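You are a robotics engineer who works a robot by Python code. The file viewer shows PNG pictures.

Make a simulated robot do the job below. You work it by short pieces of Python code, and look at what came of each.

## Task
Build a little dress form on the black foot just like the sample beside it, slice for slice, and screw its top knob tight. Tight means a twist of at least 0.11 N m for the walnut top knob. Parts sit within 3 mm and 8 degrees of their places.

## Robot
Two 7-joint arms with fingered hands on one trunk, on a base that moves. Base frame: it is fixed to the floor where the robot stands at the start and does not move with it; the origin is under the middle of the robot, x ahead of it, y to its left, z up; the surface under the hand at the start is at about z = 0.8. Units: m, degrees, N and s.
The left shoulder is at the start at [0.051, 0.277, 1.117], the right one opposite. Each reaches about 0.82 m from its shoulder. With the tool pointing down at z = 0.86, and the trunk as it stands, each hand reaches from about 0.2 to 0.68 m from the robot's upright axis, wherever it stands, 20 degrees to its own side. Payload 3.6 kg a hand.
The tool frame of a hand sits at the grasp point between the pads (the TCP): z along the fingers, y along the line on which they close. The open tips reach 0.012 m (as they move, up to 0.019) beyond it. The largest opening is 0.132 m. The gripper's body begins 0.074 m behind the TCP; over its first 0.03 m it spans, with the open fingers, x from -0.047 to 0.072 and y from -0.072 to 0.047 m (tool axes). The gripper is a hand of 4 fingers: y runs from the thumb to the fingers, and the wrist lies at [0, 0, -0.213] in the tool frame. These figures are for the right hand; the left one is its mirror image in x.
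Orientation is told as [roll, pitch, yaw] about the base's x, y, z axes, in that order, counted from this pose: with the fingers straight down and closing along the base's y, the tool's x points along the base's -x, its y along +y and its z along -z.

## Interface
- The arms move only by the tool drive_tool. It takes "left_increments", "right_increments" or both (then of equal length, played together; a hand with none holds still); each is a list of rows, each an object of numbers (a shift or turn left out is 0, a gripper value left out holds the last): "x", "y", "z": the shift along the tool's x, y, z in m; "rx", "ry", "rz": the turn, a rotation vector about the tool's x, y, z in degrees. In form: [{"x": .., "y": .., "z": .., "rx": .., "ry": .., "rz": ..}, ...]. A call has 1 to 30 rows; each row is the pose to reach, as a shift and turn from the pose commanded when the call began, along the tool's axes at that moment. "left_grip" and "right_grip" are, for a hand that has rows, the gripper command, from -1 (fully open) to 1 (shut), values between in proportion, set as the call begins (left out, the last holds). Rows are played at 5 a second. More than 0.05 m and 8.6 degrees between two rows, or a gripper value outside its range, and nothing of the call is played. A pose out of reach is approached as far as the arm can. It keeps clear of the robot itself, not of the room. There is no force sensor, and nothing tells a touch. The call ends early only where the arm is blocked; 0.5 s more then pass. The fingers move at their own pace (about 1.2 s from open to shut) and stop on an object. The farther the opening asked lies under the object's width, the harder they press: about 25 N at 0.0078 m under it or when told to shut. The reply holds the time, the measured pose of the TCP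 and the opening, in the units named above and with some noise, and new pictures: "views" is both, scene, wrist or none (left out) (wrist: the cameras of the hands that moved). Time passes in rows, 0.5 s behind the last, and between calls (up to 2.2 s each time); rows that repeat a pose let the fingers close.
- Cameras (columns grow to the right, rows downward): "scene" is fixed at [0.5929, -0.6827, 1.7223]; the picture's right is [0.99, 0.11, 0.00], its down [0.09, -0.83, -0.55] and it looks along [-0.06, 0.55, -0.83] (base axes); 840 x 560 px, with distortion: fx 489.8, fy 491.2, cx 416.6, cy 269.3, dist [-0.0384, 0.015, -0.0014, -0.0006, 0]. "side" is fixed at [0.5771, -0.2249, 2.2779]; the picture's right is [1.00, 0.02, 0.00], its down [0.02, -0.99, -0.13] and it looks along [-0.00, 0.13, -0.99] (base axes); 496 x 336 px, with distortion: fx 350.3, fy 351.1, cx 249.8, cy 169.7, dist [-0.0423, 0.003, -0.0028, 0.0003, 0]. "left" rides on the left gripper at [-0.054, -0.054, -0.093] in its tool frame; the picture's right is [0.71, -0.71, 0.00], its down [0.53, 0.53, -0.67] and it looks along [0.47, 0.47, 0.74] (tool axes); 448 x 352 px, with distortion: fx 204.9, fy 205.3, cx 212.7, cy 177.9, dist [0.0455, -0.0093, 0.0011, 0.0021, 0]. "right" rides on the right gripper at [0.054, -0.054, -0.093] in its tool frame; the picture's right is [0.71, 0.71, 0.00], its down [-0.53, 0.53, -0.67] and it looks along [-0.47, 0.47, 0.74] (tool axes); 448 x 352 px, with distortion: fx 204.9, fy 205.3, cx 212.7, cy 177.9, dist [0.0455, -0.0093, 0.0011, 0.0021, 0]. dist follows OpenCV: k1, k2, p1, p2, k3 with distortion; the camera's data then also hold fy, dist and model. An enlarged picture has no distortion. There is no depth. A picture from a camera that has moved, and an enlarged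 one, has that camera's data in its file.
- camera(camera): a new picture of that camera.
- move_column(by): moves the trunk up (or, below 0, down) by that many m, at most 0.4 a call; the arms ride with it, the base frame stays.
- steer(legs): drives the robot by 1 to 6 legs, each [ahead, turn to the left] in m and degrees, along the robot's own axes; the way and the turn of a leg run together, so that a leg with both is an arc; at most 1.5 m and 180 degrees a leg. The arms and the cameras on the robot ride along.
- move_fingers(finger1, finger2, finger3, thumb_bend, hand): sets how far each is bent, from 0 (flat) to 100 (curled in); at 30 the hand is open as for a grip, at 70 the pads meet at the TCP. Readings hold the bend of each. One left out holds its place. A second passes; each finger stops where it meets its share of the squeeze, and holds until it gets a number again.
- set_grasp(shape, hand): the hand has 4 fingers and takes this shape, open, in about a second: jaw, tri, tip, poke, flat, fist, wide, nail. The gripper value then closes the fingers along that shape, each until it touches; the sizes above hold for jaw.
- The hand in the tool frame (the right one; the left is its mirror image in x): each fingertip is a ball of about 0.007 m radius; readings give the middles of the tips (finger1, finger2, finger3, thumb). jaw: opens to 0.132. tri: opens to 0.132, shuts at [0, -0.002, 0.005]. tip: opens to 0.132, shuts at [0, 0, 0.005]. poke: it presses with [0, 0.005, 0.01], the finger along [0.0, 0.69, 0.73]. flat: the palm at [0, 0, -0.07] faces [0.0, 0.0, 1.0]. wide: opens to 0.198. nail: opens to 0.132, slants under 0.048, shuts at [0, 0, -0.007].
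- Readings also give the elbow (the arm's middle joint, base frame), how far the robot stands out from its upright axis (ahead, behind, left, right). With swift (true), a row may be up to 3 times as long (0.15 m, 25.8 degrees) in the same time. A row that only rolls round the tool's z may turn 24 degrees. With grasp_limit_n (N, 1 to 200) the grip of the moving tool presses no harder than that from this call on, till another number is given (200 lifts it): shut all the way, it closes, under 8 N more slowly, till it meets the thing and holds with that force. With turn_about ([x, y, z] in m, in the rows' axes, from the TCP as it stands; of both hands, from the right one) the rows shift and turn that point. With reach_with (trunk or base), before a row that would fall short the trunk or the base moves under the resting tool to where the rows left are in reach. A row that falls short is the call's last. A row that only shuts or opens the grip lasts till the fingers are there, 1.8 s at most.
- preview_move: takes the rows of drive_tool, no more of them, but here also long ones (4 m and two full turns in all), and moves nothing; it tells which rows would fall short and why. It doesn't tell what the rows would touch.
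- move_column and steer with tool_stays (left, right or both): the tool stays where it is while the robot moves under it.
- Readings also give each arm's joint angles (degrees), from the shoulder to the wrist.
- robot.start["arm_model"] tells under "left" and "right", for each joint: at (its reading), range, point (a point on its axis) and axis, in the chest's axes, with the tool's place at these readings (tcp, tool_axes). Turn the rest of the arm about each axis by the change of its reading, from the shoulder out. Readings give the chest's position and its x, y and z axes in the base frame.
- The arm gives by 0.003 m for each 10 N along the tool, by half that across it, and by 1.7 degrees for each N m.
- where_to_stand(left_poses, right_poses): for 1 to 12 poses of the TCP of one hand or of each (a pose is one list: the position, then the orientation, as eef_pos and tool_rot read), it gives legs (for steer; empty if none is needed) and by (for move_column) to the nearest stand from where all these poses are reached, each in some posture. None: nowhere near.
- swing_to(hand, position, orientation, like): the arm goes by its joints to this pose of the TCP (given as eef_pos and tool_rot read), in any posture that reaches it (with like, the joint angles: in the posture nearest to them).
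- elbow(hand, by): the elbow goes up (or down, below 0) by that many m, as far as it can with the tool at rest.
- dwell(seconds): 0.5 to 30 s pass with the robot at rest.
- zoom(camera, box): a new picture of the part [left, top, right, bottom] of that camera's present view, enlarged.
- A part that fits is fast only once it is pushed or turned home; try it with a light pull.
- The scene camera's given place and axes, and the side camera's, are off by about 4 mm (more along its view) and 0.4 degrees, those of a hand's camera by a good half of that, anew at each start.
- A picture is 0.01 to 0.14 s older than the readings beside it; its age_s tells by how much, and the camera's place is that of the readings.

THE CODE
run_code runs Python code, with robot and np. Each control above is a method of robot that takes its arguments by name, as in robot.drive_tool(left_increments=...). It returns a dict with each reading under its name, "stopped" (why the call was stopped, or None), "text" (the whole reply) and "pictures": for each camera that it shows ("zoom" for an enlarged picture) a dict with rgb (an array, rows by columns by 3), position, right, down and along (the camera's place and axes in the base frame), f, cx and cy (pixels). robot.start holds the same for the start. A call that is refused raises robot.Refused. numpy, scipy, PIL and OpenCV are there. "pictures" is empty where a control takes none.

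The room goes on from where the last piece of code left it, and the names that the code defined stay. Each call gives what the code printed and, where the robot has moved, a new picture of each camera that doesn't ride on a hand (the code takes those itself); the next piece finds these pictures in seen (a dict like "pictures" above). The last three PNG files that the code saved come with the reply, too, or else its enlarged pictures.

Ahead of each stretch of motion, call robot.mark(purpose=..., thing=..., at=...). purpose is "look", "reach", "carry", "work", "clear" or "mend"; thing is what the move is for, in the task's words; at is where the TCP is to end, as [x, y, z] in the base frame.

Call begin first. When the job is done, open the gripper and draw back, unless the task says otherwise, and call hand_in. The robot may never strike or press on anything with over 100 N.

Request:
begin()

```text
The code runs in /workdir/runs/start0.
time_s: 0.0
left_eef_pos: [0.3861, 0.1622, 1.0668]
left_tool_rot: [0.0, 0.1, -0.1]
left_grip_width: 0.132
left_shape: jaw
left_bend: [30.0, 30.0, 30.0, 30.0]
left_fingertips: [[-0.0724, -0.0004, 0.0049], [0.0006, 0.0734, 0.0054], [0.0728, -0.0007, 0.0054], [0.0004, -0.0733, 0.0049]]
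left_joint angles: [90.7, 52.1, -48.9, 110.8, -72.6, 110.6, -7.5]
left_elbow: [0.3215, 0.4225, 1.1724]
right_eef_pos: [0.5186, -0.2596, 1.0667]
right_tool_rot: [0.0, 0.0, 0.0]
right_grip_width: 0.1319
right_shape: jaw
right_bend: [30.0, 30.0, 30.0, 30.0]
right_fingertips: [[0.0722, -0.0002, 0.0054], [0.0001, 0.0719, 0.0047], [-0.0726, -0.0005, 0.005], [0.0001, -0.0732, 0.0049]]
right_joint angles: [87.5, 52.9, -48.2, 80.8, 91.9, -115.2, -42.4]
right_elbow: [0.3199, -0.4325, 1.1557]
trunk travel left (down, up): [-0.375, 0.301]
robot x, y, heading: [0.0018, 0.0014, 0.1]
stands out: [0.598, 0.25, 0.492, 0.508]
chest position: [0.0115, -0.0002, 1.0983]
chest axes: [[0.9987, 0.0, -0.0503], [0.0, 1.0, 0.0], [0.0503, 0.0, 0.9987]]
at 0 s; pictures: scene, side
```

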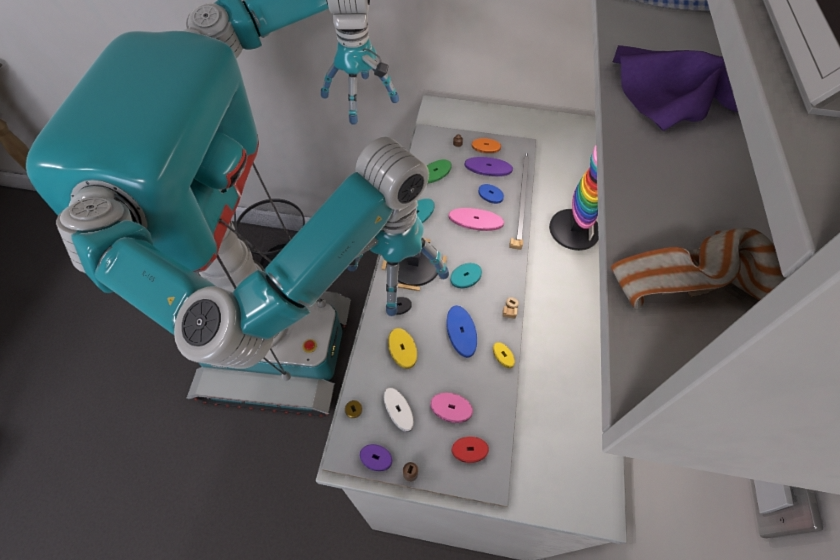

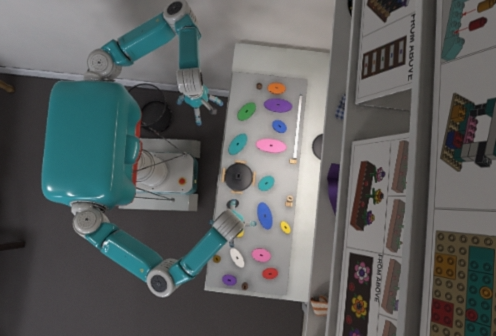

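```python
import json
print(robot.start.keys())
print(robot.start['text'])
print(json.dumps(robot.start['arm_model'],indent=0)[:4000])
for k,v in robot.start['pictures'].items():
    print(k,{a:b for a,b in v.items() if a!='rgb'})
z=robot.zoom(camera='scene',box=[520,125,660,265])
print({a:b for a,b in z['pictures']['zoom'].items() if a!='rgb'}, z['pictures']['zoom']['rgb'].shape)
z=robot.zoom(camera='scene',box=[380,110,560,290])
z=robot.zoom(camera='scene',box=[320,280,550,510])
```

```text
dict_keys(['stopped', 'text', 'time_s', 'left_eef_pos', 'left_tool_rot', 'left_grip_width', 'left_shape', 'left_bend', 'left_fingertips', 'left_joint angles', 'left_elbow', 'right_eef_pos', 'right_tool_rot', 'right_grip_width', 'right_shape', 'right_bend', 'right_fingertips', 'right_joint angles', 'right_elbow', 'trunk travel left (down, up)', 'robot x, y, heading', 'stands out', 'chest position', 'chest axes', 'pictures', 'arm_model'])
time_s: 0.0
left_eef_pos: [0.3861, 0.1622, 1.0668]
left_tool_rot: [0.0, 0.1, -0.1]
left_grip_width: 0.132
left_shape: jaw
left_bend: [30.0, 30.0, 30.0, 30.0]
left_fingertips: [[-0.0724, -0.0004, 0.0049], [0.0006, 0.0734, 0.0054], [0.0728, -0.0007, 0.0054], [0.0004, -0.0733, 0.0049]]
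left_joint angles: [90.7, 52.1, -48.9, 110.8, -72.6, 110.6, -7.5]
left_elbow: [0.3215, 0.4225, 1.1724]
right_eef_pos: [0.5186, -0.2596, 1.0667]
right_tool_rot: [0.0, 0.0, 0.0]
right_grip_width: 0.1319
right_shape: jaw
right_bend: [30.0, 30.0, 30.0, 30.0]
right_fingertips: [[0.0722, -0.0002, 0.0054], [0.0001, 0.0719, 0.0047], [-0.0726, -0.0005, 0.005], [0.0001, -0.0732, 0.0049]]
right_joint angles: [87.5, 52.9, -48.2, 80.8, 91.9, -115.2, -42.4]
right_elbow: [0.3199, -0.4325, 1.1557]
trunk travel left (down, up): [-0.375, 0.301]
robot x, y, heading: [0.0018, 0.0014, 0.1]
stands out: [0.598, 0.25, 0.492, 0.508]
chest position: [0.0115, -0.0002, 1.0983]
chest axes: [[0.9987, 0.0, -0.0503], [0.0, 1.0, 0.0], [0.0503, 0.0, 0.9987]]
{
"left": {
"at": [
90.67,
52.05,
-48.9,
110.76,
-72.56,
110.62,
-7.51
],
"range": [
[
-66.0,
170.0
],
[
-23.0,
147.0
],
[
-147.0,
147.0
],
[
2.0,
144.0
],
[
-164.0,
164.0
],
[
-115.0,
115.0
],
[
-172.0,
172.0
]
],
"point": [
[
0.0188,
0.2146,
0.0015
],
[
0.0389,
0.2766,
0.0209
],
[
0.1157,
0.3275,
0.0377
],
[
0.3071,
0.4232,
0.0899
],
[
0.3435,
0.3443,
0.1324
],
[
0.3639,
0.1626,
0.2025
],
[
0.3667,
0.1626,
0.1475
]
],
"axis": [
[
0.0003,
-0.9553,
-0.2955
],
[
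-0.0127,
-0.2955,
0.9553
],
[
-0.8203,
-0.5433,
-0.1789
],
[
0.3855,
-0.2939,
-0.8747
],
[
-0.1044,
0.9279,
-0.3578
],
[
0.9902,
0.1306,
0.0498
],
[
-0.0503,
0.0,
0.9987
]
],
"slides": [
false,
false,
false,
false,
false,
false,
false
],
"tcp": [
0.3746,
0.1626,
-0.0102
],
"tool_axes": [
[
-0.9987,
0.0,
-0.0503
],
[
0.0,
1.0,
0.0
],
[
0.0503,
0.0,
-0.9987
]
]
},
"right": {
"at": [
87.49,
52.92,
-48.22,
80.8,
91.92,
-115.21,
-42.41
],
"range": [
[
-66.0,
170.0
],
[
-23.0,
147.0
],
[
-147.0,
147.0
],
[
2.0,
144.0
],
[
-164.0,
164.0
],
[
-115.0,
115.0
],
[
-172.0,
172.0
]
],
"point": [
[
0.0188,
-0.2146,
0.0015
],
[
0.0389,
-0.2769,
0.0198
],
[
0.1148,
-0.3301,
0.0329
],
[
0.3054,
-0.4318,
0.0762
],
[
0.3807,
-0.3902,
0.1202
],
[
0.4957,
-0.2592,
0.2095
],
[
0.4985,
-0.2592,
0.1545
]
],
"axis": [
[
-0.0003,
-0.9553,
0.2955
],
[
-0.0428,
-0.2952,
-0.9545
],
[
0.8109,
-0.5684,
0.1395
],
[
-0.357,
-0.2915,
0.8875
],
[
0.5875,
0.6686,
0.4559
],
[
0.7378,
-0.674,
0.0377
],
[
0.0506,
-0.0005,
-0.9987
]
],
"slides": [
false,
false,
false,
false,
false,
false,
false
],
"tcp": [
0.5065,
-0.2593,
-0.0032
],
"tool_axes": [
[
-0.9987,
-0.0006,
-0.0506
],
[
-0.0006,
1.0,
-0.0006
],
[
0.0506,
-0.0005,
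-0.9987
]
]
}
}
scene {'position': array([ 0.5929, -0.6827,  1.7223]), 'right': array([0.9943, 0.1067, 0.    ]), 'down': array([ 0.0889, -0.8276, -0.5542]), 'along': array([-0.0592,  0.5511, -0.8324]), 'f': 489.8, 'cx': 416.6, 'cy': 269.3, 'fy': 491.2, 'dist': array([-0.0384,  0.015 , -0.0014, -0.0006,  0.    ]), 'model': 'radial', 'age_s': 0.064}
right {'position': array([ 0.4642, -0.312 ,  1.16  ]), 'right': array([-7.079e-01,  7.063e-01, -3.000e-04]), 'down': array([0.5255, 0.5271, 0.6678]), 'along': array([ 0.4719,  0.4725, -0.7443]), 'f': 204.9, 'cx': 212.7, 'cy': 177.9, 'fy': 205.3, 'dist': array([ 0.0455, -0.0093,  0.0011,  0.0021,  0.    ]), 'model': 'radial', 'age_s': 0.026}
left {'position': array([0.4405, 0.1087, 1.1595]), 'right': array([-7.069e-01, -7.073e-01,  1.000e-04]), 'down': array([-0.5265,  0.5263,  0.6678]), 'along': array([-0.4723,  0.4719, -0.7444]), 'f': 204.9, 'cx': 212.7, 'cy': 177.9, 'fy': 205.3, 'dist': array([ 0.0455, -0.0093,  0.0011,  0.0021,  0.    ]), 'model': 'radial', 'age_s': 0.024}
side {'position': array([ 0.5771, -0.2249,  2.2779]), 'right': array([0.9997, 0.0241, 0.    ]), 'down': array([ 0.0239, -0.9911, -0.1309]), 'along': array([-0.0032,  0.1309, -0.9914]), 'f': 350.3, 'cx': 249.8, 'cy': 169.7, 'fy': 351.1, 'dist': array([-0.0423,  0.003 , -0.0028,  0.0003,  0.    ]), 'model': 'radial', 'age_s': 0.084}
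{'position': array([ 0.5929, -0.6827,  1.7223]), 'right': array([0.9943, 0.1067, 0.    ]), 'down': array([ 0.0889, -0.8276, -0.5542]), 'along': array([-0.0592,  0.5511, -0.8324]), 'f': 1958.7, 'cx': -279.7, 'cy': 580.8, 'age_s': 0.064} (564, 840, 3)
at 0 s; pictures: 002_zoom.png, 003_zoom.png, 004_zoom.png
```

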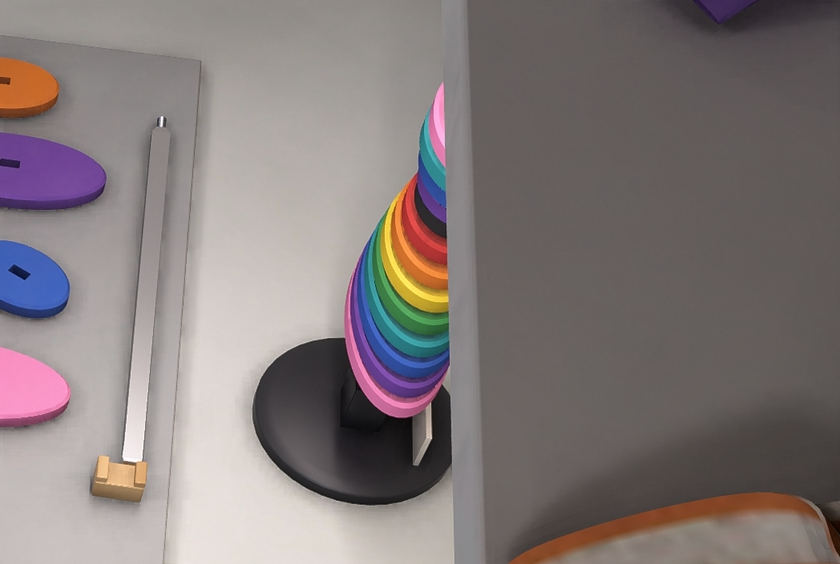

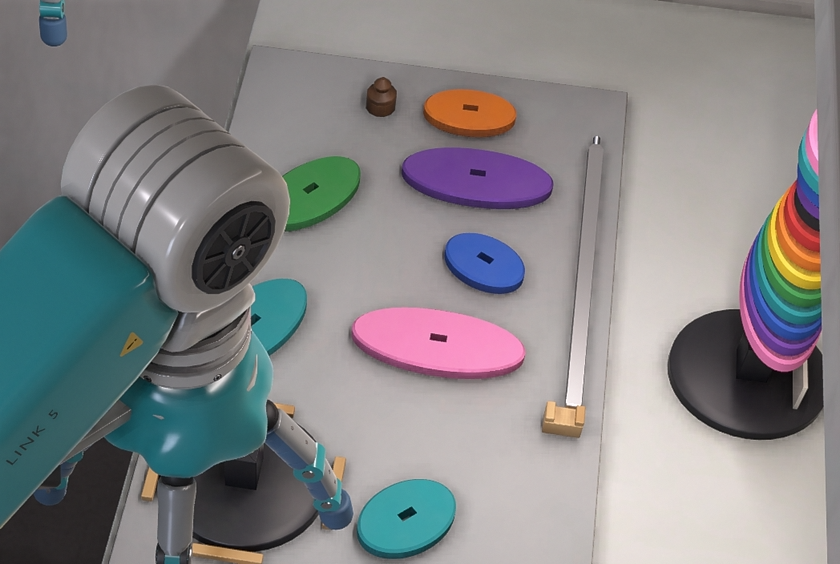

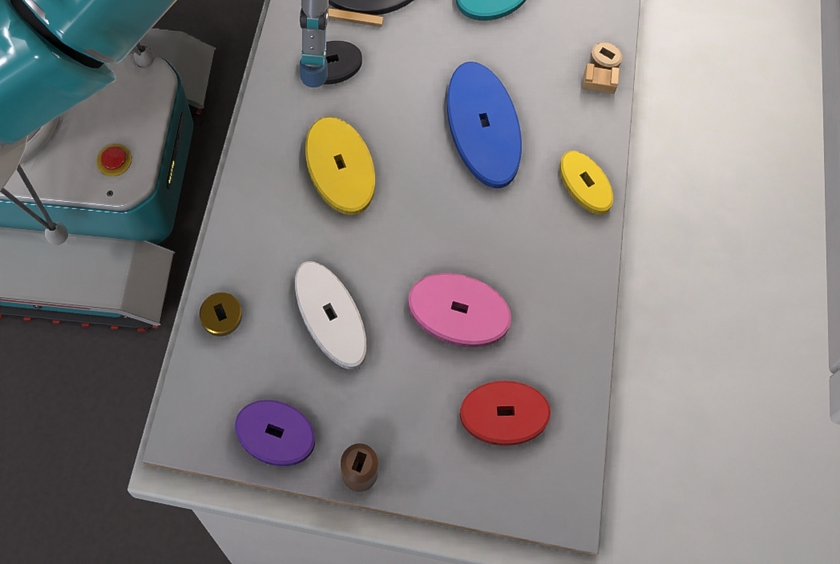

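```python
from PIL import Image
import cv2
def save(p,name,scale=1):
    im=Image.fromarray(p['rgb'] if isinstance(p,dict) else p)
    if scale!=1: im=im.resize((int(im.width*scale),int(im.height*scale)),Image.LANCZOS)
    im.save(name)
r=robot.camera(camera='right')['pictures']['right']; save(r,'r.png',2)
l=robot.camera(camera='left')['pictures']['left']; save(l,'l.png',2)
s=robot.zoom(camera='side',box=[190,50,350,310])['pictures']['zoom']; save(s,'s.png',1.5)
```

```text
at 0 s; pictures: r.png, l.png, s.png
```

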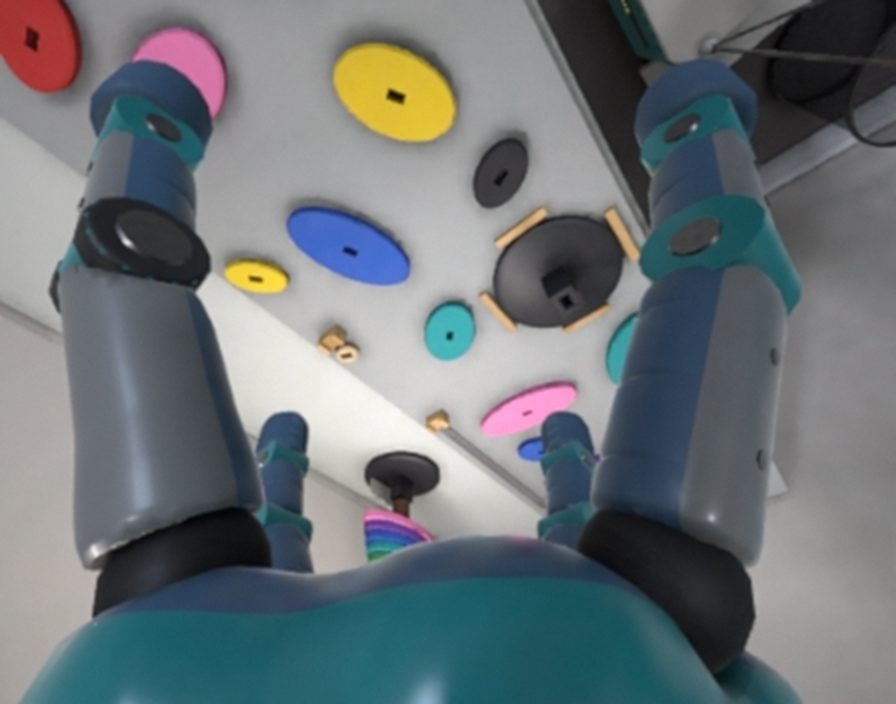

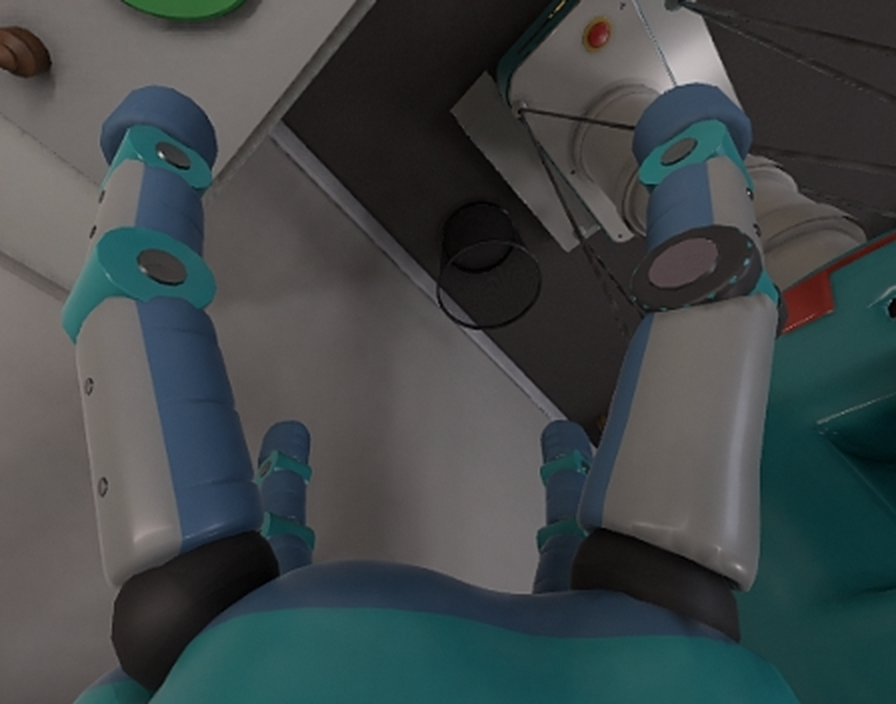

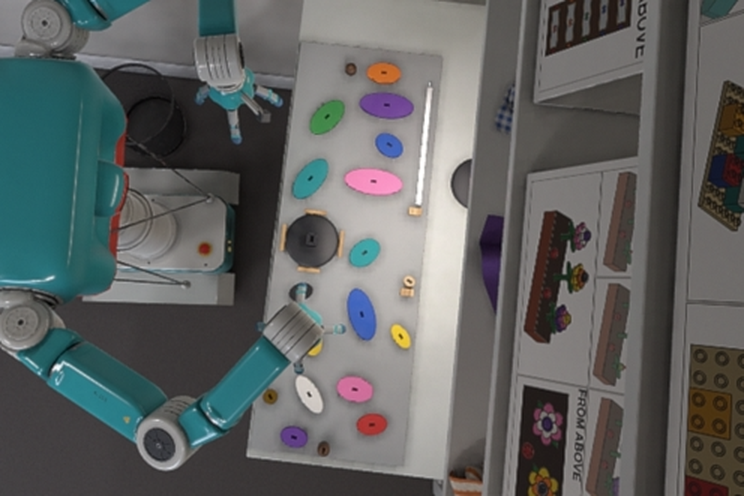

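```python
def zm(cam,box,name=None):
    p=robot.zoom(camera=cam,box=list(box))['pictures']['zoom']
    if name: save(p,name)
    return p
a=zm('side',[205,145,288,201],'a.png')
b=zm('side',[255,150,338,226],'b.png')
c=zm('right',[150,200,270,300],'c.png')
print(a['rgb'].shape,b['rgb'].shape,c['rgb'].shape,a['f'],b['f'],c['f'])
```

```text
(331, 496, 3) (331, 496, 3) (352, 448, 3) 2072.4 1519.6 736.0
at 0 s; pictures: a.png, b.png, c.png
```

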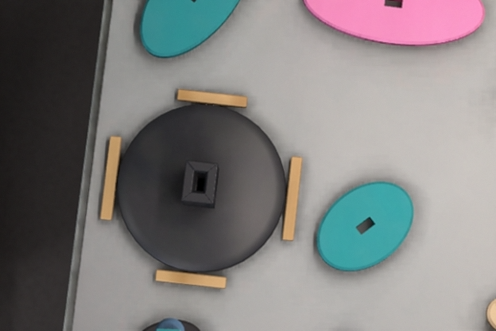

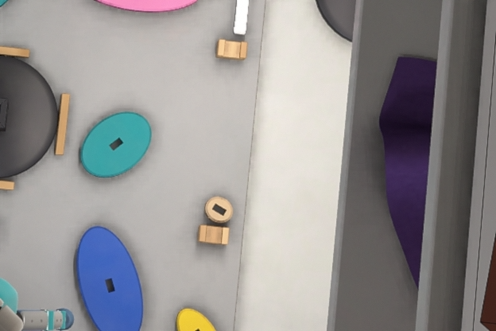

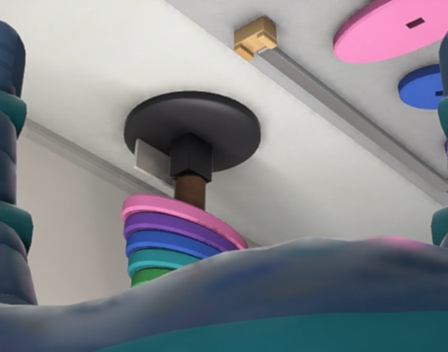

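```python
a=zm('scene',[450,225,590,335],'a.png')
b=zm('right',[225,85,345,185],'b.png')
c=zm('scene',[430,120,570,213],'c.png')
```

```text
at 0 s; pictures: a.png, b.png, c.png
```

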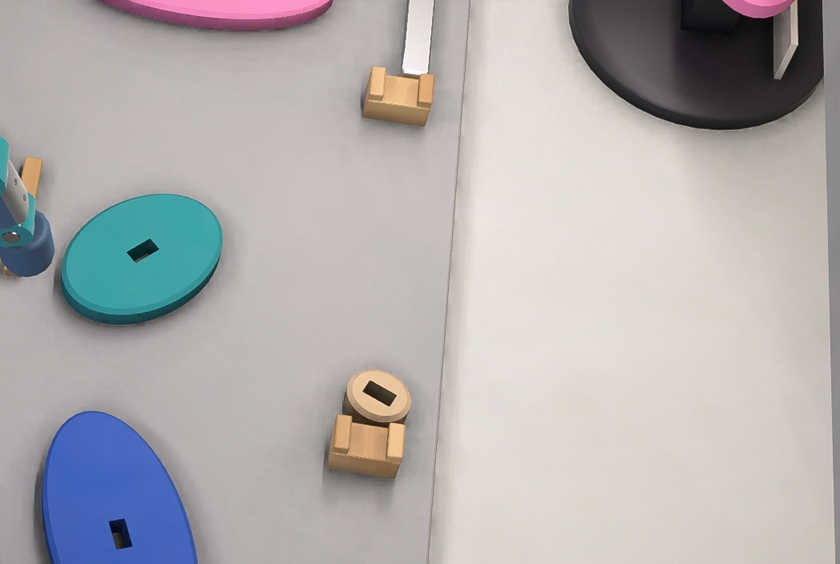

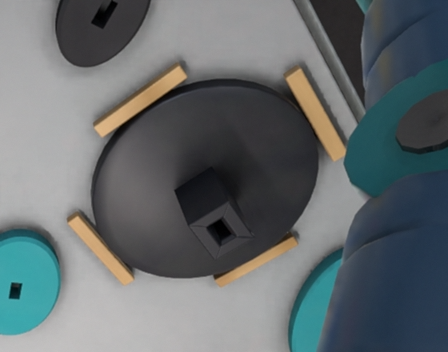

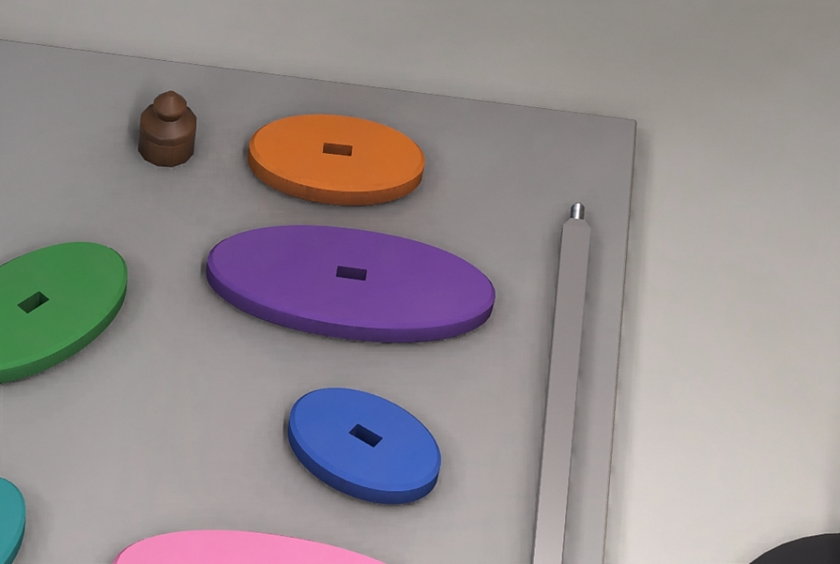

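```python
import os
print(os.getcwd(), os.listdir('.'))
from scipy.spatial.transform import Rotation as Rot
from scipy.optimize import least_squares
np.set_printoptions(precision=4,suppress=True,linewidth=160)
def camR(p):
    R=np.array([p['right'],p['down'],p['along']],float)
    u,s,vt=np.linalg.svd(R); return u@vt
def Kd(p):
    K=np.array([[p['f'],0,p['cx']],[0,p.get('fy',p['f']),p['cy']],[0,0,1.]])
    return K,np.array(p.get('dist',np.zeros(5)),float)
def rays(p,uv):
    K,d=Kd(p); uv=np.asarray(uv,float).reshape(-1,1,2)
    n=cv2.undistortPointsIter(uv,K,d,None,None,(3,50,1e-9)).reshape(-1,2)
    v=np.c_[n,np.ones(len(n))]@camR(p)
    return v/np.linalg.norm(v,axis=1,keepdims=True)
def onz(p,uv,z):
    v=rays(p,uv); o=np.array(p['position'],float)
    return o+v*((z-o[2])/v[:,2:3])
def proj(p,X):
    K,d=Kd(p); X=np.asarray(X,float).reshape(-1,3)
    Y=(X-np.array(p['position']))@camR(p).T
    return cv2.projectPoints(Y.reshape(-1,1,3),np.zeros(3),np.zeros(3),K,d)[0].reshape(-1,2)
def tri(obs):
    A=np.zeros((3,3));b=np.zeros(3)
    L=[]
    for p,uv in obs:
        v=rays(p,uv)[0];o=np.array(p['position']);M=np.eye(3)-np.outer(v,v);A+=M;b+=M@o;L.append((M,o))
    X=np.linalg.solve(A,b)
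    return X,np.array([np.linalg.norm(M@(X-o)) for M,o in L])
P0=robot.start['pictures']
sc,sd,rr=P0['scene'],P0['side'],P0['right']
# rough
for n,a_,b_,c_ in [('teal s',(466,274),(266,183),(225,167.5)),('blue L',(461,331),(264.5,215.5),(175,125.5)),('yellow s',(503.5,354),(285.5,227.5),(128,139)),('pink L',(476,218.5),(271.5,145.5),(264,206))]:
    print(n,tri([(sc,a_),(sd,b_),(rr,c_)]))
print('mat corners',onz(sc,[(416,124),(536,139),(508,505),(322,468)],0.8))
print('table corners',onz(sc,[(423,96),(316,481),(626,545)],0.8))
print('rod',onz(sc,[(526.5,153),(519,239)],0.805))
print('sample foot',onz(sc,[(575,229)],0.81))
print('foot',onz(sd,[(238.5,176)],0.81))
```

```text
/workdir/runs/start0 ['now.json', '.link', 'r.png', '.new', 'a.png', '.mark', 'c.png', 's.png', '.shown', 'l.png', 'printed.txt', 'pics', 'b.png']
teal s (array([ 0.6411, -0.0887,  0.8161]), array([0.0052, 0.0024, 0.0069]))
blue L (array([ 0.6374, -0.227 ,  0.8187]), array([0.0027, 0.0055, 0.0072]))
yellow s (array([ 0.7229, -0.2727,  0.8231]), array([0.0033, 0.0046, 0.0073]))
pink L (array([0.6587, 0.0743, 0.8139]), array([0.0057, 0.0035, 0.0035]))
mat corners [[ 0.4733  0.4165  0.8   ]
 [ 0.8093  0.3914  0.8   ]
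 [ 0.7367 -0.5409  0.8   ]
 [ 0.4044 -0.515   0.8   ]]
table corners [[ 0.4806  0.5428  0.8   ]
 [ 0.3984 -0.5378  0.8   ]
 [ 0.9338 -0.5833  0.8   ]]
rod [[0.781  0.3274 0.805 ]
 [0.758  0.035  0.805 ]]
sample foot [[0.8903 0.0754 0.81  ]]
foot [[ 0.5254 -0.059   0.81  ]]
at 0 s; pictures: none, as the robot has not moved
```

```python
parts0={'pinkL':(476,218.5),'purpleL':(488.5,166),'blueL':(461,331),'tealL':(418,212),'green':(436,171),'yellowL':(402.5,347),'orange':(486.5,145),'red':(470.5,449),'black':(400,305),'purpleS':(376,457),'blueS':(491,193),'tealS':(466,274),'pinkS':(451.5,407),'white':(398,409),'yellowS':(503.5,354),'beech':(512,302),'brass':(353,408),'spacer':(410,469),'knob':(457.5,140)}
Z0={}
for n,uv in parts0.items():
    X=onz(sc,[uv],0.815)[0]
    u,v=uv
    p1=zm('scene',[int(u-70),int(v-46),int(u+70),int(v+47)])
    u,v=proj(sd,X)[0]
    p2=zm('side',[int(u-41),int(v-27),int(u+41),int(v+28)])
    Z0[n]=(X,p1,p2)
    print(n,X,p1['f'],p2['f'])
def crop(p,X,w,h,scale=1):
    u,v=proj(p,X)[0]
    M=np.array([[scale,0,w/2-scale*u],[0,scale,h/2-scale*v]])
    return cv2.warpAffine(p['rgb'],M,(w,h),flags=cv2.INTER_CUBIC)
def sheet(ims,nc):
    h,w=ims[0].shape[:2]
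    nr=(len(ims)+nc-1)//nc
    S=np.zeros((nr*h,nc*w,3),np.uint8)
    for i,im in enumerate(ims): S[(i//nc)*h:(i//nc+1)*h,(i%nc)*w:(i%nc+1)*w]=im
    return S
names=list(parts0)
save(sheet([crop(Z0[n][1],Z0[n][0],380,340) for n in names[:12]],4),'a.png')
save(sheet([crop(Z0[n][1],Z0[n][0],380,340,1 if i<3 else 2) for i,n in enumerate(names[12:])],4),'b.png')
save(sheet([crop(Z0[n][2],Z0[n][0],300,300,1.3) for n in names],5),'c.png')
```

```text
pinkL [0.6542 0.0778 0.815 ] 2928.2 2107.1
purpleL [0.6796 0.2569 0.815 ] 2919.3 2103.9
blueL [ 0.6354 -0.2234  0.815 ] 2926.4 2097.5
tealL [0.5141 0.083  0.815 ] 2933.5 2107.1
green [0.5457 0.2242 0.815 ] 2928.2 2107.1
yellowL [ 0.5202 -0.2717  0.815 ] 2928.2 2094.3
orange [0.6724 0.3353 0.815 ] 2919.3 2097.5
red [ 0.6662 -0.4569  0.815 ] 2905.3 2069.3
black [ 0.5031 -0.1761  0.815 ] 2931.7 2100.7
purpleS [ 0.4993 -0.4887  0.815 ] 2908.8 2063.2
blueS [0.6881 0.1636 0.815 ] 2922.8 2107.1
tealS [ 0.6384 -0.0828  0.815 ] 2930.0 2107.1
pinkS [ 0.6269 -0.3838  0.815 ] 2915.8 2081.8
white [ 0.5273 -0.3982  0.815 ] 2917.6 2078.6
yellowS [ 0.7231 -0.2655  0.815 ] 2914.0 2091.1
beech [ 0.7399 -0.1435  0.815 ] 2917.6 2100.7
brass [ 0.4429 -0.4055  0.815 ] 2914.0 2072.4
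spacer [ 0.5619 -0.5024  0.815 ] 2907.1 2063.2
knob [0.5938 0.3463 0.815 ] 2922.8 2100.7
at 0 s; pictures: a.png, b.png, c.png
```

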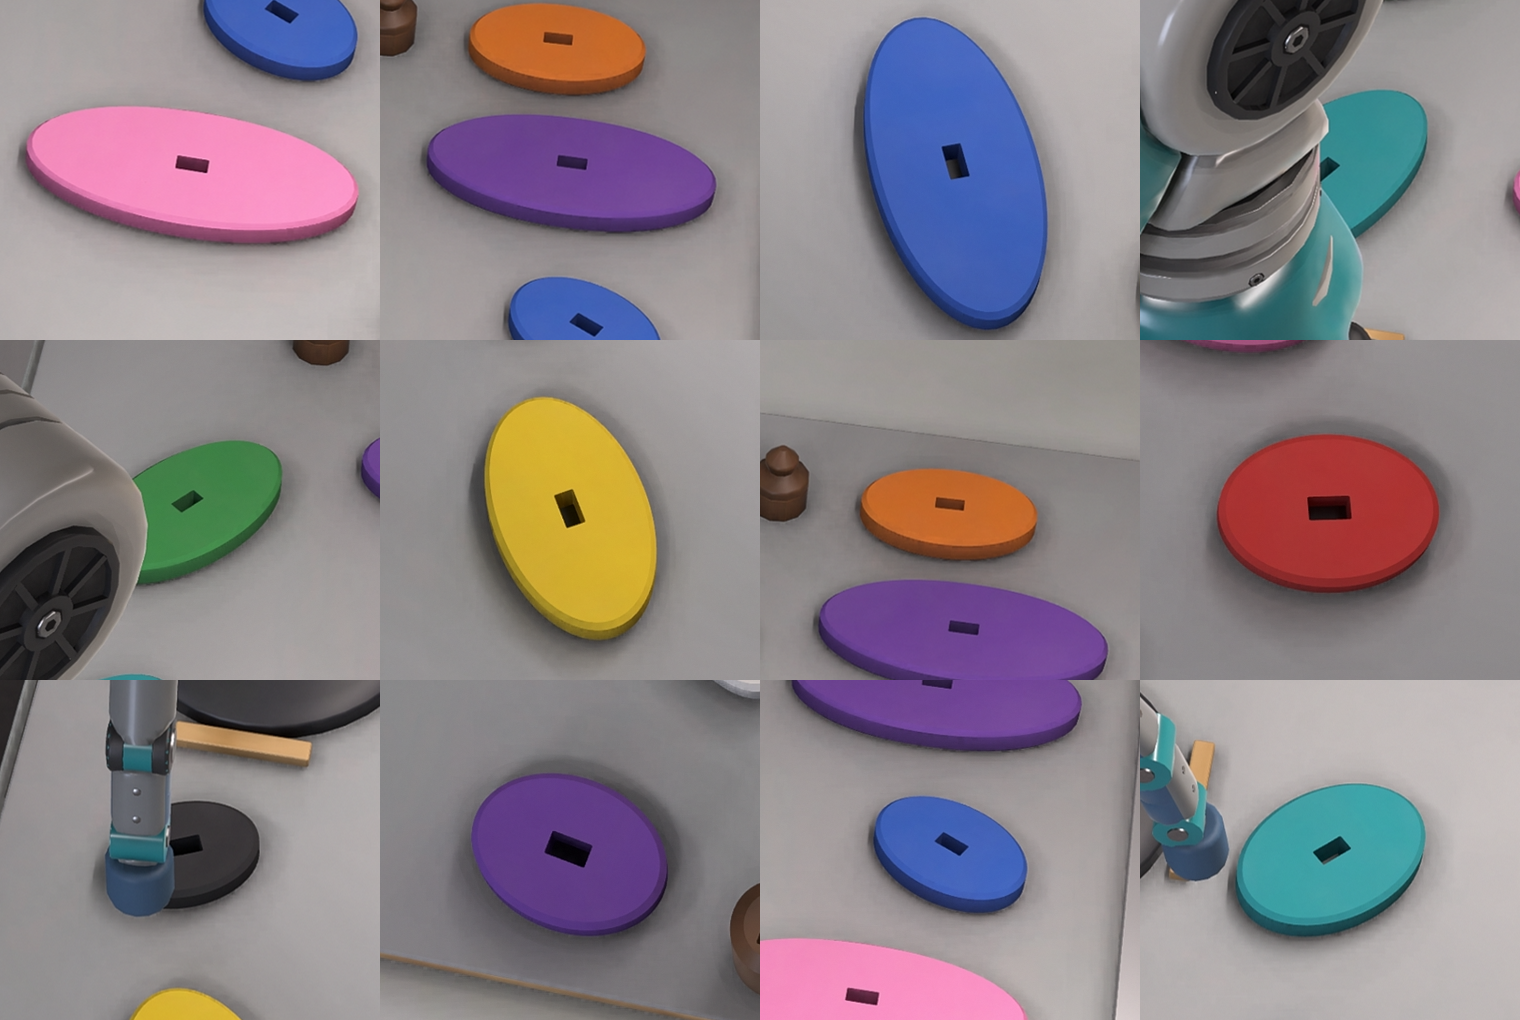

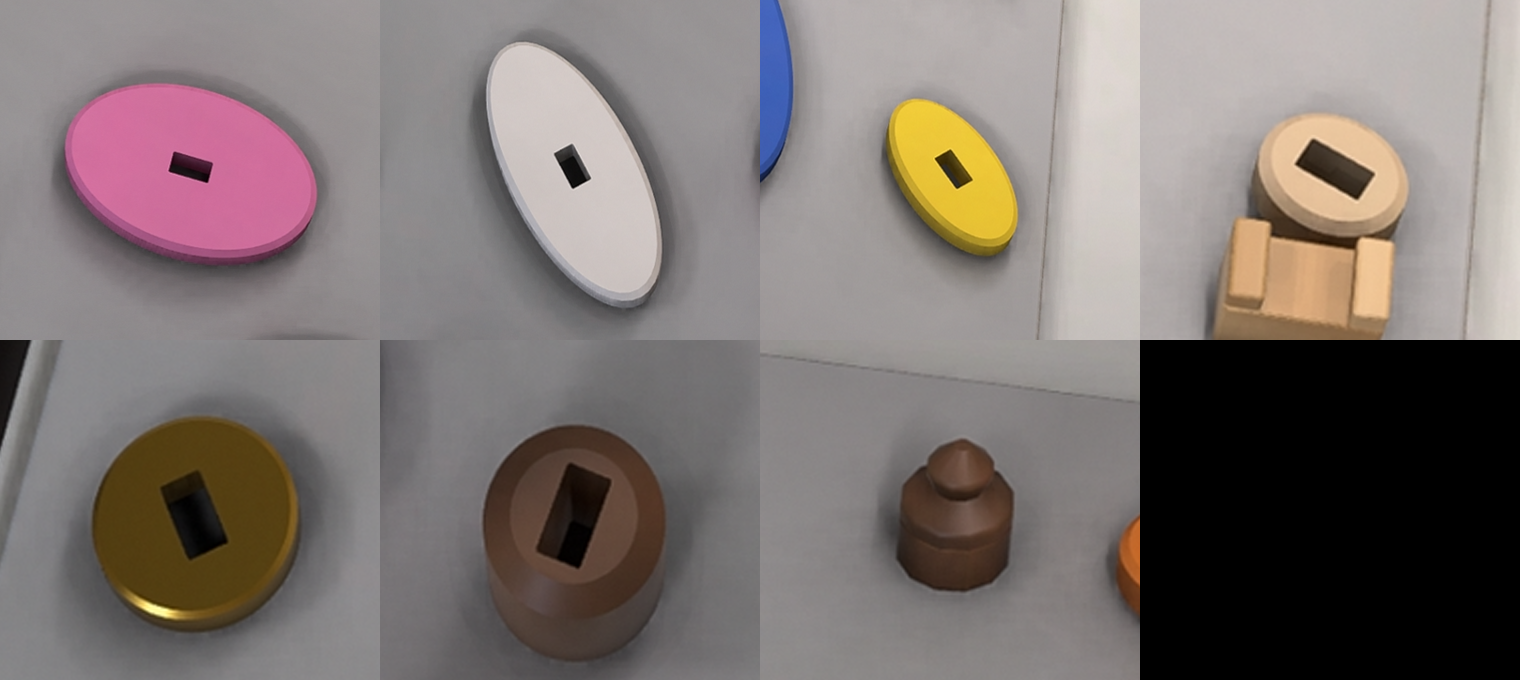

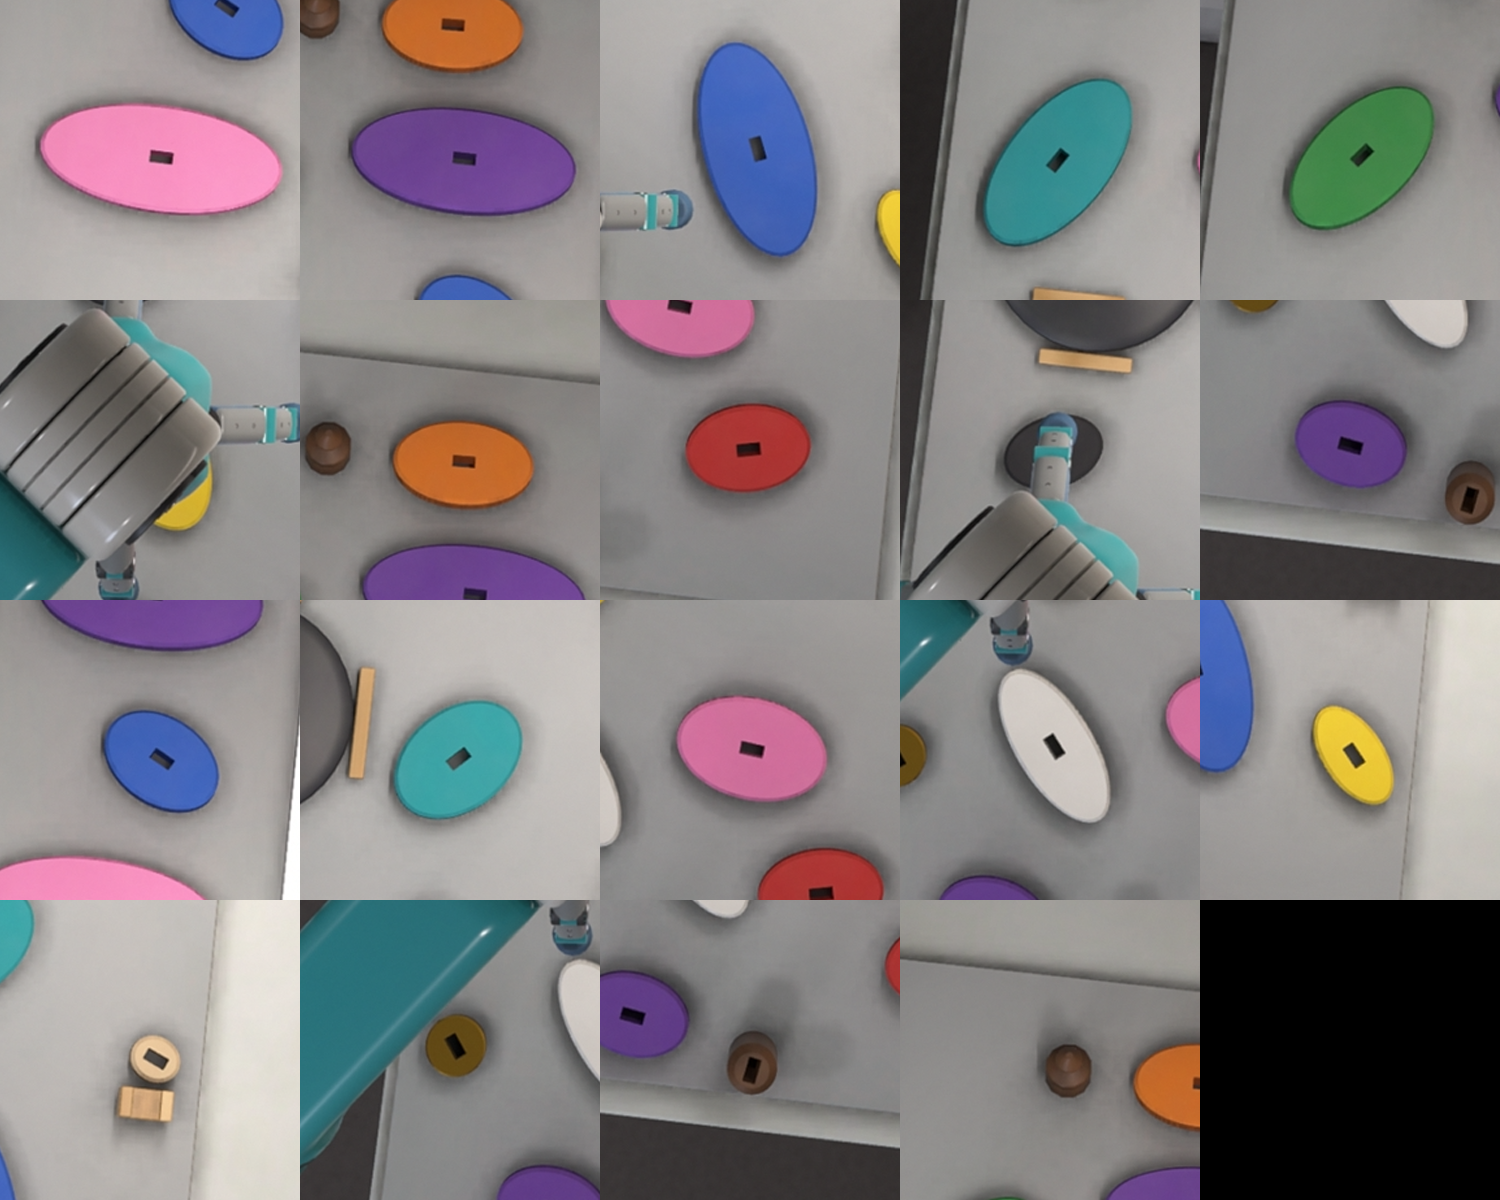

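```python
from scipy import ndimage as ndi
def slot_seg(p,X,z,rad=0.016,thr=0.5):
    # rectify around X on plane z, 0.1mm/px
    n=int(rad/0.0001); g=(np.arange(-n,n+1))*0.0001
    gx,gy=np.meshgrid(g,g)
    W=np.c_[X[0]+gx.ravel(),X[1]+gy.ravel(),np.full(gx.size,z)]
    Y=(W-np.array(p['position']))@camR(p).T
    u=(Y[:,0]/Y[:,2]*p['f']+p['cx']).reshape(gx.shape).astype(np.float32);v=(Y[:,1]/Y[:,2]*p.get('fy',p['f'])+p['cy']).reshape(gx.shape).astype(np.float32)
    im=cv2.remap(p['rgb'],u,v,cv2.INTER_CUBIC)
    return im,g
def rectify(p,O,ex,ey,w,h,res):
    gx,gy=np.meshgrid((np.arange(w)-(w-1)/2)*res,(np.arange(h)-(h-1)/2)*res)
    W=np.asarray(O)+gx[...,None]*np.asarray(ex)+gy[...,None]*np.asarray(ey)
    Y=(W-np.array(p['position']))@camR(p).T
    u=(Y[...,0]/Y[...,2]*p['f']+p['cx']).astype(np.float32);v=(Y[...,1]/Y[...,2]*p.get('fy',p['f'])+p['cy']).astype(np.float32)
    return cv2.remap(p['rgb'],u,v,cv2.INTER_CUBIC)
def find_slot(p,X,z,rad=0.02):
    im,g=slot_seg(p,X,z,rad)
    gray=im.astype(float).max(2)
    bh=ndi.grey_closing(gray,size=(111,111))
    rel=(bh-gray)/(bh+5)
    m=rel>0.2
    m=ndi.binary_opening(m,iterations=4)
    lab,n=ndi.label(m)
    best=None
    for i in range(1,n+1):
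        yy,xx=np.nonzero(lab==i)
        if not 4000<len(xx)<18000: continue
        r=cv2.minAreaRect(np.c_[xx,yy].astype(np.float32))
        fill=len(xx)/(r[1][0]*r[1][1])
        s=abs(max(r[1])-135)+abs(min(r[1])-75)+100*(1-fill)
        if best is None or s<best[0]: best=(s,r)
    if best is None: return None
    r=best[1]; a=r[2] if r[1][0]>r[1][1] else r[2]+90
    return np.array([X[0]+g[0]+r[0][0]*1e-4,X[1]+g[0]+r[0][1]*1e-4,z]),(a+90)%180-90,max(r[1])/10,min(r[1])/10
S0={}
for n in names[:-1]:
    X,p1,p2=Z0[n]
    S0[n]=[find_slot(p,X,0.815) for p in (p1,p2)]
    print(n,S0[n])
```

```text
pinkL [(array([0.6548, 0.0811, 0.815 ]), -5.710594177246094, 13.224041748046876, 7.214019012451172), (array([0.6602, 0.0742, 0.815 ]), -6.115501403808594, 13.256271362304688, 7.230049133300781)]
purpleL [(array([0.6802, 0.2618, 0.815 ]), -5.042449951171875, 13.213371276855469, 7.274677276611328), (array([0.6874, 0.2524, 0.815 ]), -4.763648986816406, 13.270669555664062, 7.291393280029297)]
blueL [(array([ 0.6369, -0.2198,  0.815 ]), -72.2995719909668, 13.233856201171875, 7.09832534790039), (array([ 0.6393, -0.2225,  0.815 ]), -73.65182685852051, 13.340567016601563, 7.228752899169922)]
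tealL [(array([0.5115, 0.0833, 0.815 ]), 54.22392272949219, 12.242398834228515, 7.180075073242188), (array([0.5183, 0.0776, 0.815 ]), 52.7835578918457, 13.143911743164063, 7.129910278320312)]
green [(array([0.544 , 0.2295, 0.815 ]), 46.97493362426758, 13.212605285644532, 7.105857849121094), (array([0.5522, 0.2217, 0.815 ]), 46.46879959106445, 13.213114929199218, 7.112245178222656)]
yellowL [(array([ 0.5198, -0.271 ,  0.815 ]), -63.43494987487793, 13.192800903320313, 7.110695648193359), (array([ 0.5154, -0.2678,  0.815 ]), 46.16913986206055, 46.696844482421874, 3.970515823364258)]
orange [(array([0.672 , 0.3395, 0.815 ]), -3.1798324584960938, 13.201864624023438, 7.17781982421875), (array([0.68 , 0.329, 0.815]), -3.7517242431640625, 13.210969543457031, 7.19765625)]
red [(array([ 0.6659, -0.4562,  0.815 ]), 7.765166759490967, 13.110484313964843, 7.106954956054688), (array([ 0.6652, -0.4565,  0.815 ]), 7.386044025421143, 13.342071533203125, 7.160460662841797)]
black [(array([ 0.5012, -0.1743,  0.815 ]), 19.98310661315918, 11.243346405029296, 7.244952392578125), (array([ 0.5163, -0.1895,  0.815 ]), 58.34872817993164, 9.646031188964844, 9.420973205566407)]
purpleS [(array([ 0.4987, -0.4884,  0.815 ]), -13.547935485839844, 13.181747436523438, 7.080474090576172), (array([ 0.4993, -0.4862,  0.815 ]), -14.206764221191406, 13.344813537597656, 7.166319274902344)]
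blueS [(array([0.6885, 0.1673, 0.815 ]), -33.69007110595703, 13.174130249023438, 7.211102294921875), (array([0.6946, 0.1589, 0.815 ]), -33.87081527709961, 13.306352233886718, 7.221303558349609)]
tealS [(array([ 0.639 , -0.0826,  0.815 ]), 39.80556869506836, 13.187799072265625, 7.1444580078125), (array([ 0.6429, -0.0871,  0.815 ]), 38.92754364013672, 13.11728515625, 7.219892120361328)]
pinkS [(array([ 0.6269, -0.3827,  0.815 ]), -10.750968933105469, 13.144894409179688, 7.087300109863281), (array([ 0.6277, -0.3832,  0.815 ]), -10.954063415527344, 13.292031860351562, 7.116320037841797)]
white [(array([ 0.5277, -0.3968,  0.815 ]), -54.88798904418945, 13.139593505859375, 7.069561767578125), (array([ 0.5292, -0.3961,  0.815 ]), -56.003543853759766, 13.164894104003906, 7.106883239746094)]
yellowS [(array([ 0.7241, -0.2649,  0.815 ]), -53.80678939819336, 13.138847351074219, 7.0998985290527346), (array([ 0.725 , -0.2681,  0.815 ]), -54.95063018798828, 13.082635498046875, 7.166307830810547)]
beech [(array([ 0.7407, -0.1431,  0.815 ]), -28.657115936279297, 13.146253967285157, 7.191462707519531), (array([ 0.7429, -0.148 ,  0.815 ]), -29.445430755615234, 13.20281982421875, 7.23345947265625)]
brass [(array([ 0.4436, -0.4062,  0.815 ]), -58.39249801635742, 13.141741943359374, 7.05566177368164), (array([ 0.4454, -0.4033,  0.815 ]), -58.46520805358887, 13.152890014648438, 7.190504455566407)]
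spacer [(array([ 0.5625, -0.503 ,  0.815 ]), 75.28492736816406, 13.631671142578124, 7.326303100585937), (array([ 0.563 , -0.5125,  0.815 ]), 74.74488067626953, 13.427757263183594, 7.384828186035156)]
at 0 s; pictures: none, as the robot has not moved
```

```python
def zoom_at(cam,pfull,X,mag=6):
    H,W=pfull['rgb'].shape[:2]
    u,v=proj(pfull,X)[0]
    w=W/mag;h=H/mag
    l=int(round(np.clip(u-w/2,0,W-w)));t=int(round(np.clip(v-h/2,0,H-h)))
    return zm(cam,[l,t,min(W,l+int(round(w))),min(H,t+int(round(h)))])
ZR0={}
ims=[]
for n in ['red','yellowL','blueL','black','tealS','yellowS','beech','pinkL']:
    X=S0[n][0][0]
    p=zoom_at('right',rr,X,5); ZR0[n]=p
    print(n,p['position'],p['along'],find_slot(p,X,0.815))
    ims.append(p['rgb'][:352,:448])
save(sheet([cv2.resize(i,(448,352)) for i in ims],4),'a.png')
st=robot.start
ims=[]
for h in ('left','right'):
    tp=np.array(st[h+'_eef_pos']); 
    Rt=Rot.from_euler('xyz',st[h+'_tool_rot'],degrees=True).as_matrix()@np.diag([-1,1,-1.])
    for cam,pf in (('scene',sc),('side',sd)):
        p=zoom_at(cam,pf,tp,3.3 if cam=='scene' else 5)
        im=p['rgb'].copy()
        for ft in st[h+'_fingertips']:
            W=tp+Rt@np.array(ft); u,v=proj(p,W)[0]
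            d=np.linalg.norm(W-p['position'])
            cv2.circle(im,(int(u),int(v)),int(p['f']*0.007/d),(255,0,0),1)
        ims.append(cv2.resize(im,(840,564)))
        Z0[h+cam]=p
save(sheet(ims,2),'b.png')
```

```text
red [ 0.4642 -0.312   1.16  ] [ 0.4719  0.4725 -0.7443] (array([ 0.6692, -0.4714,  0.815 ]), 7.288952827453613, 13.164839172363282, 7.006869506835938)
yellowL [ 0.4642 -0.312   1.16  ] [ 0.4719  0.4725 -0.7443] (array([ 0.5225, -0.2842,  0.815 ]), -63.43494987487793, 13.148078918457031, 7.021253967285157)
blueL [ 0.4642 -0.312   1.16  ] [ 0.4719  0.4725 -0.7443] (array([ 0.6409, -0.2331,  0.815 ]), -72.64597511291504, 13.231478881835937, 7.1526344299316404)
black [ 0.4642 -0.312   1.16  ] [ 0.4719  0.4725 -0.7443] (array([ 0.5033, -0.1873,  0.815 ]), 19.604087829589844, 13.169113159179688, 7.085898590087891)
tealS [ 0.4642 -0.312   1.16  ] [ 0.4719  0.4725 -0.7443] (array([ 0.6436, -0.0954,  0.815 ]), 39.5076789855957, 13.363873291015626, 7.111697387695313)
yellowS [ 0.4642 -0.312   1.16  ] [ 0.4719  0.4725 -0.7443] (array([ 0.7288, -0.2789,  0.815 ]), -54.10733413696289, 13.248605346679687, 7.1226318359375)
beech [ 0.4642 -0.312   1.16  ] [ 0.4719  0.4725 -0.7443] (array([ 0.746 , -0.1564,  0.815 ]), -28.835498809814453, 13.257249450683593, 7.173423004150391)
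pinkL [ 0.4642 -0.312   1.16  ] [ 0.4719  0.4725 -0.7443] (array([0.6601, 0.0684, 0.815 ]), -5.710594177246094, 13.16434326171875, 7.233921051025391)
at 0 s; pictures: a.png, b.png
```

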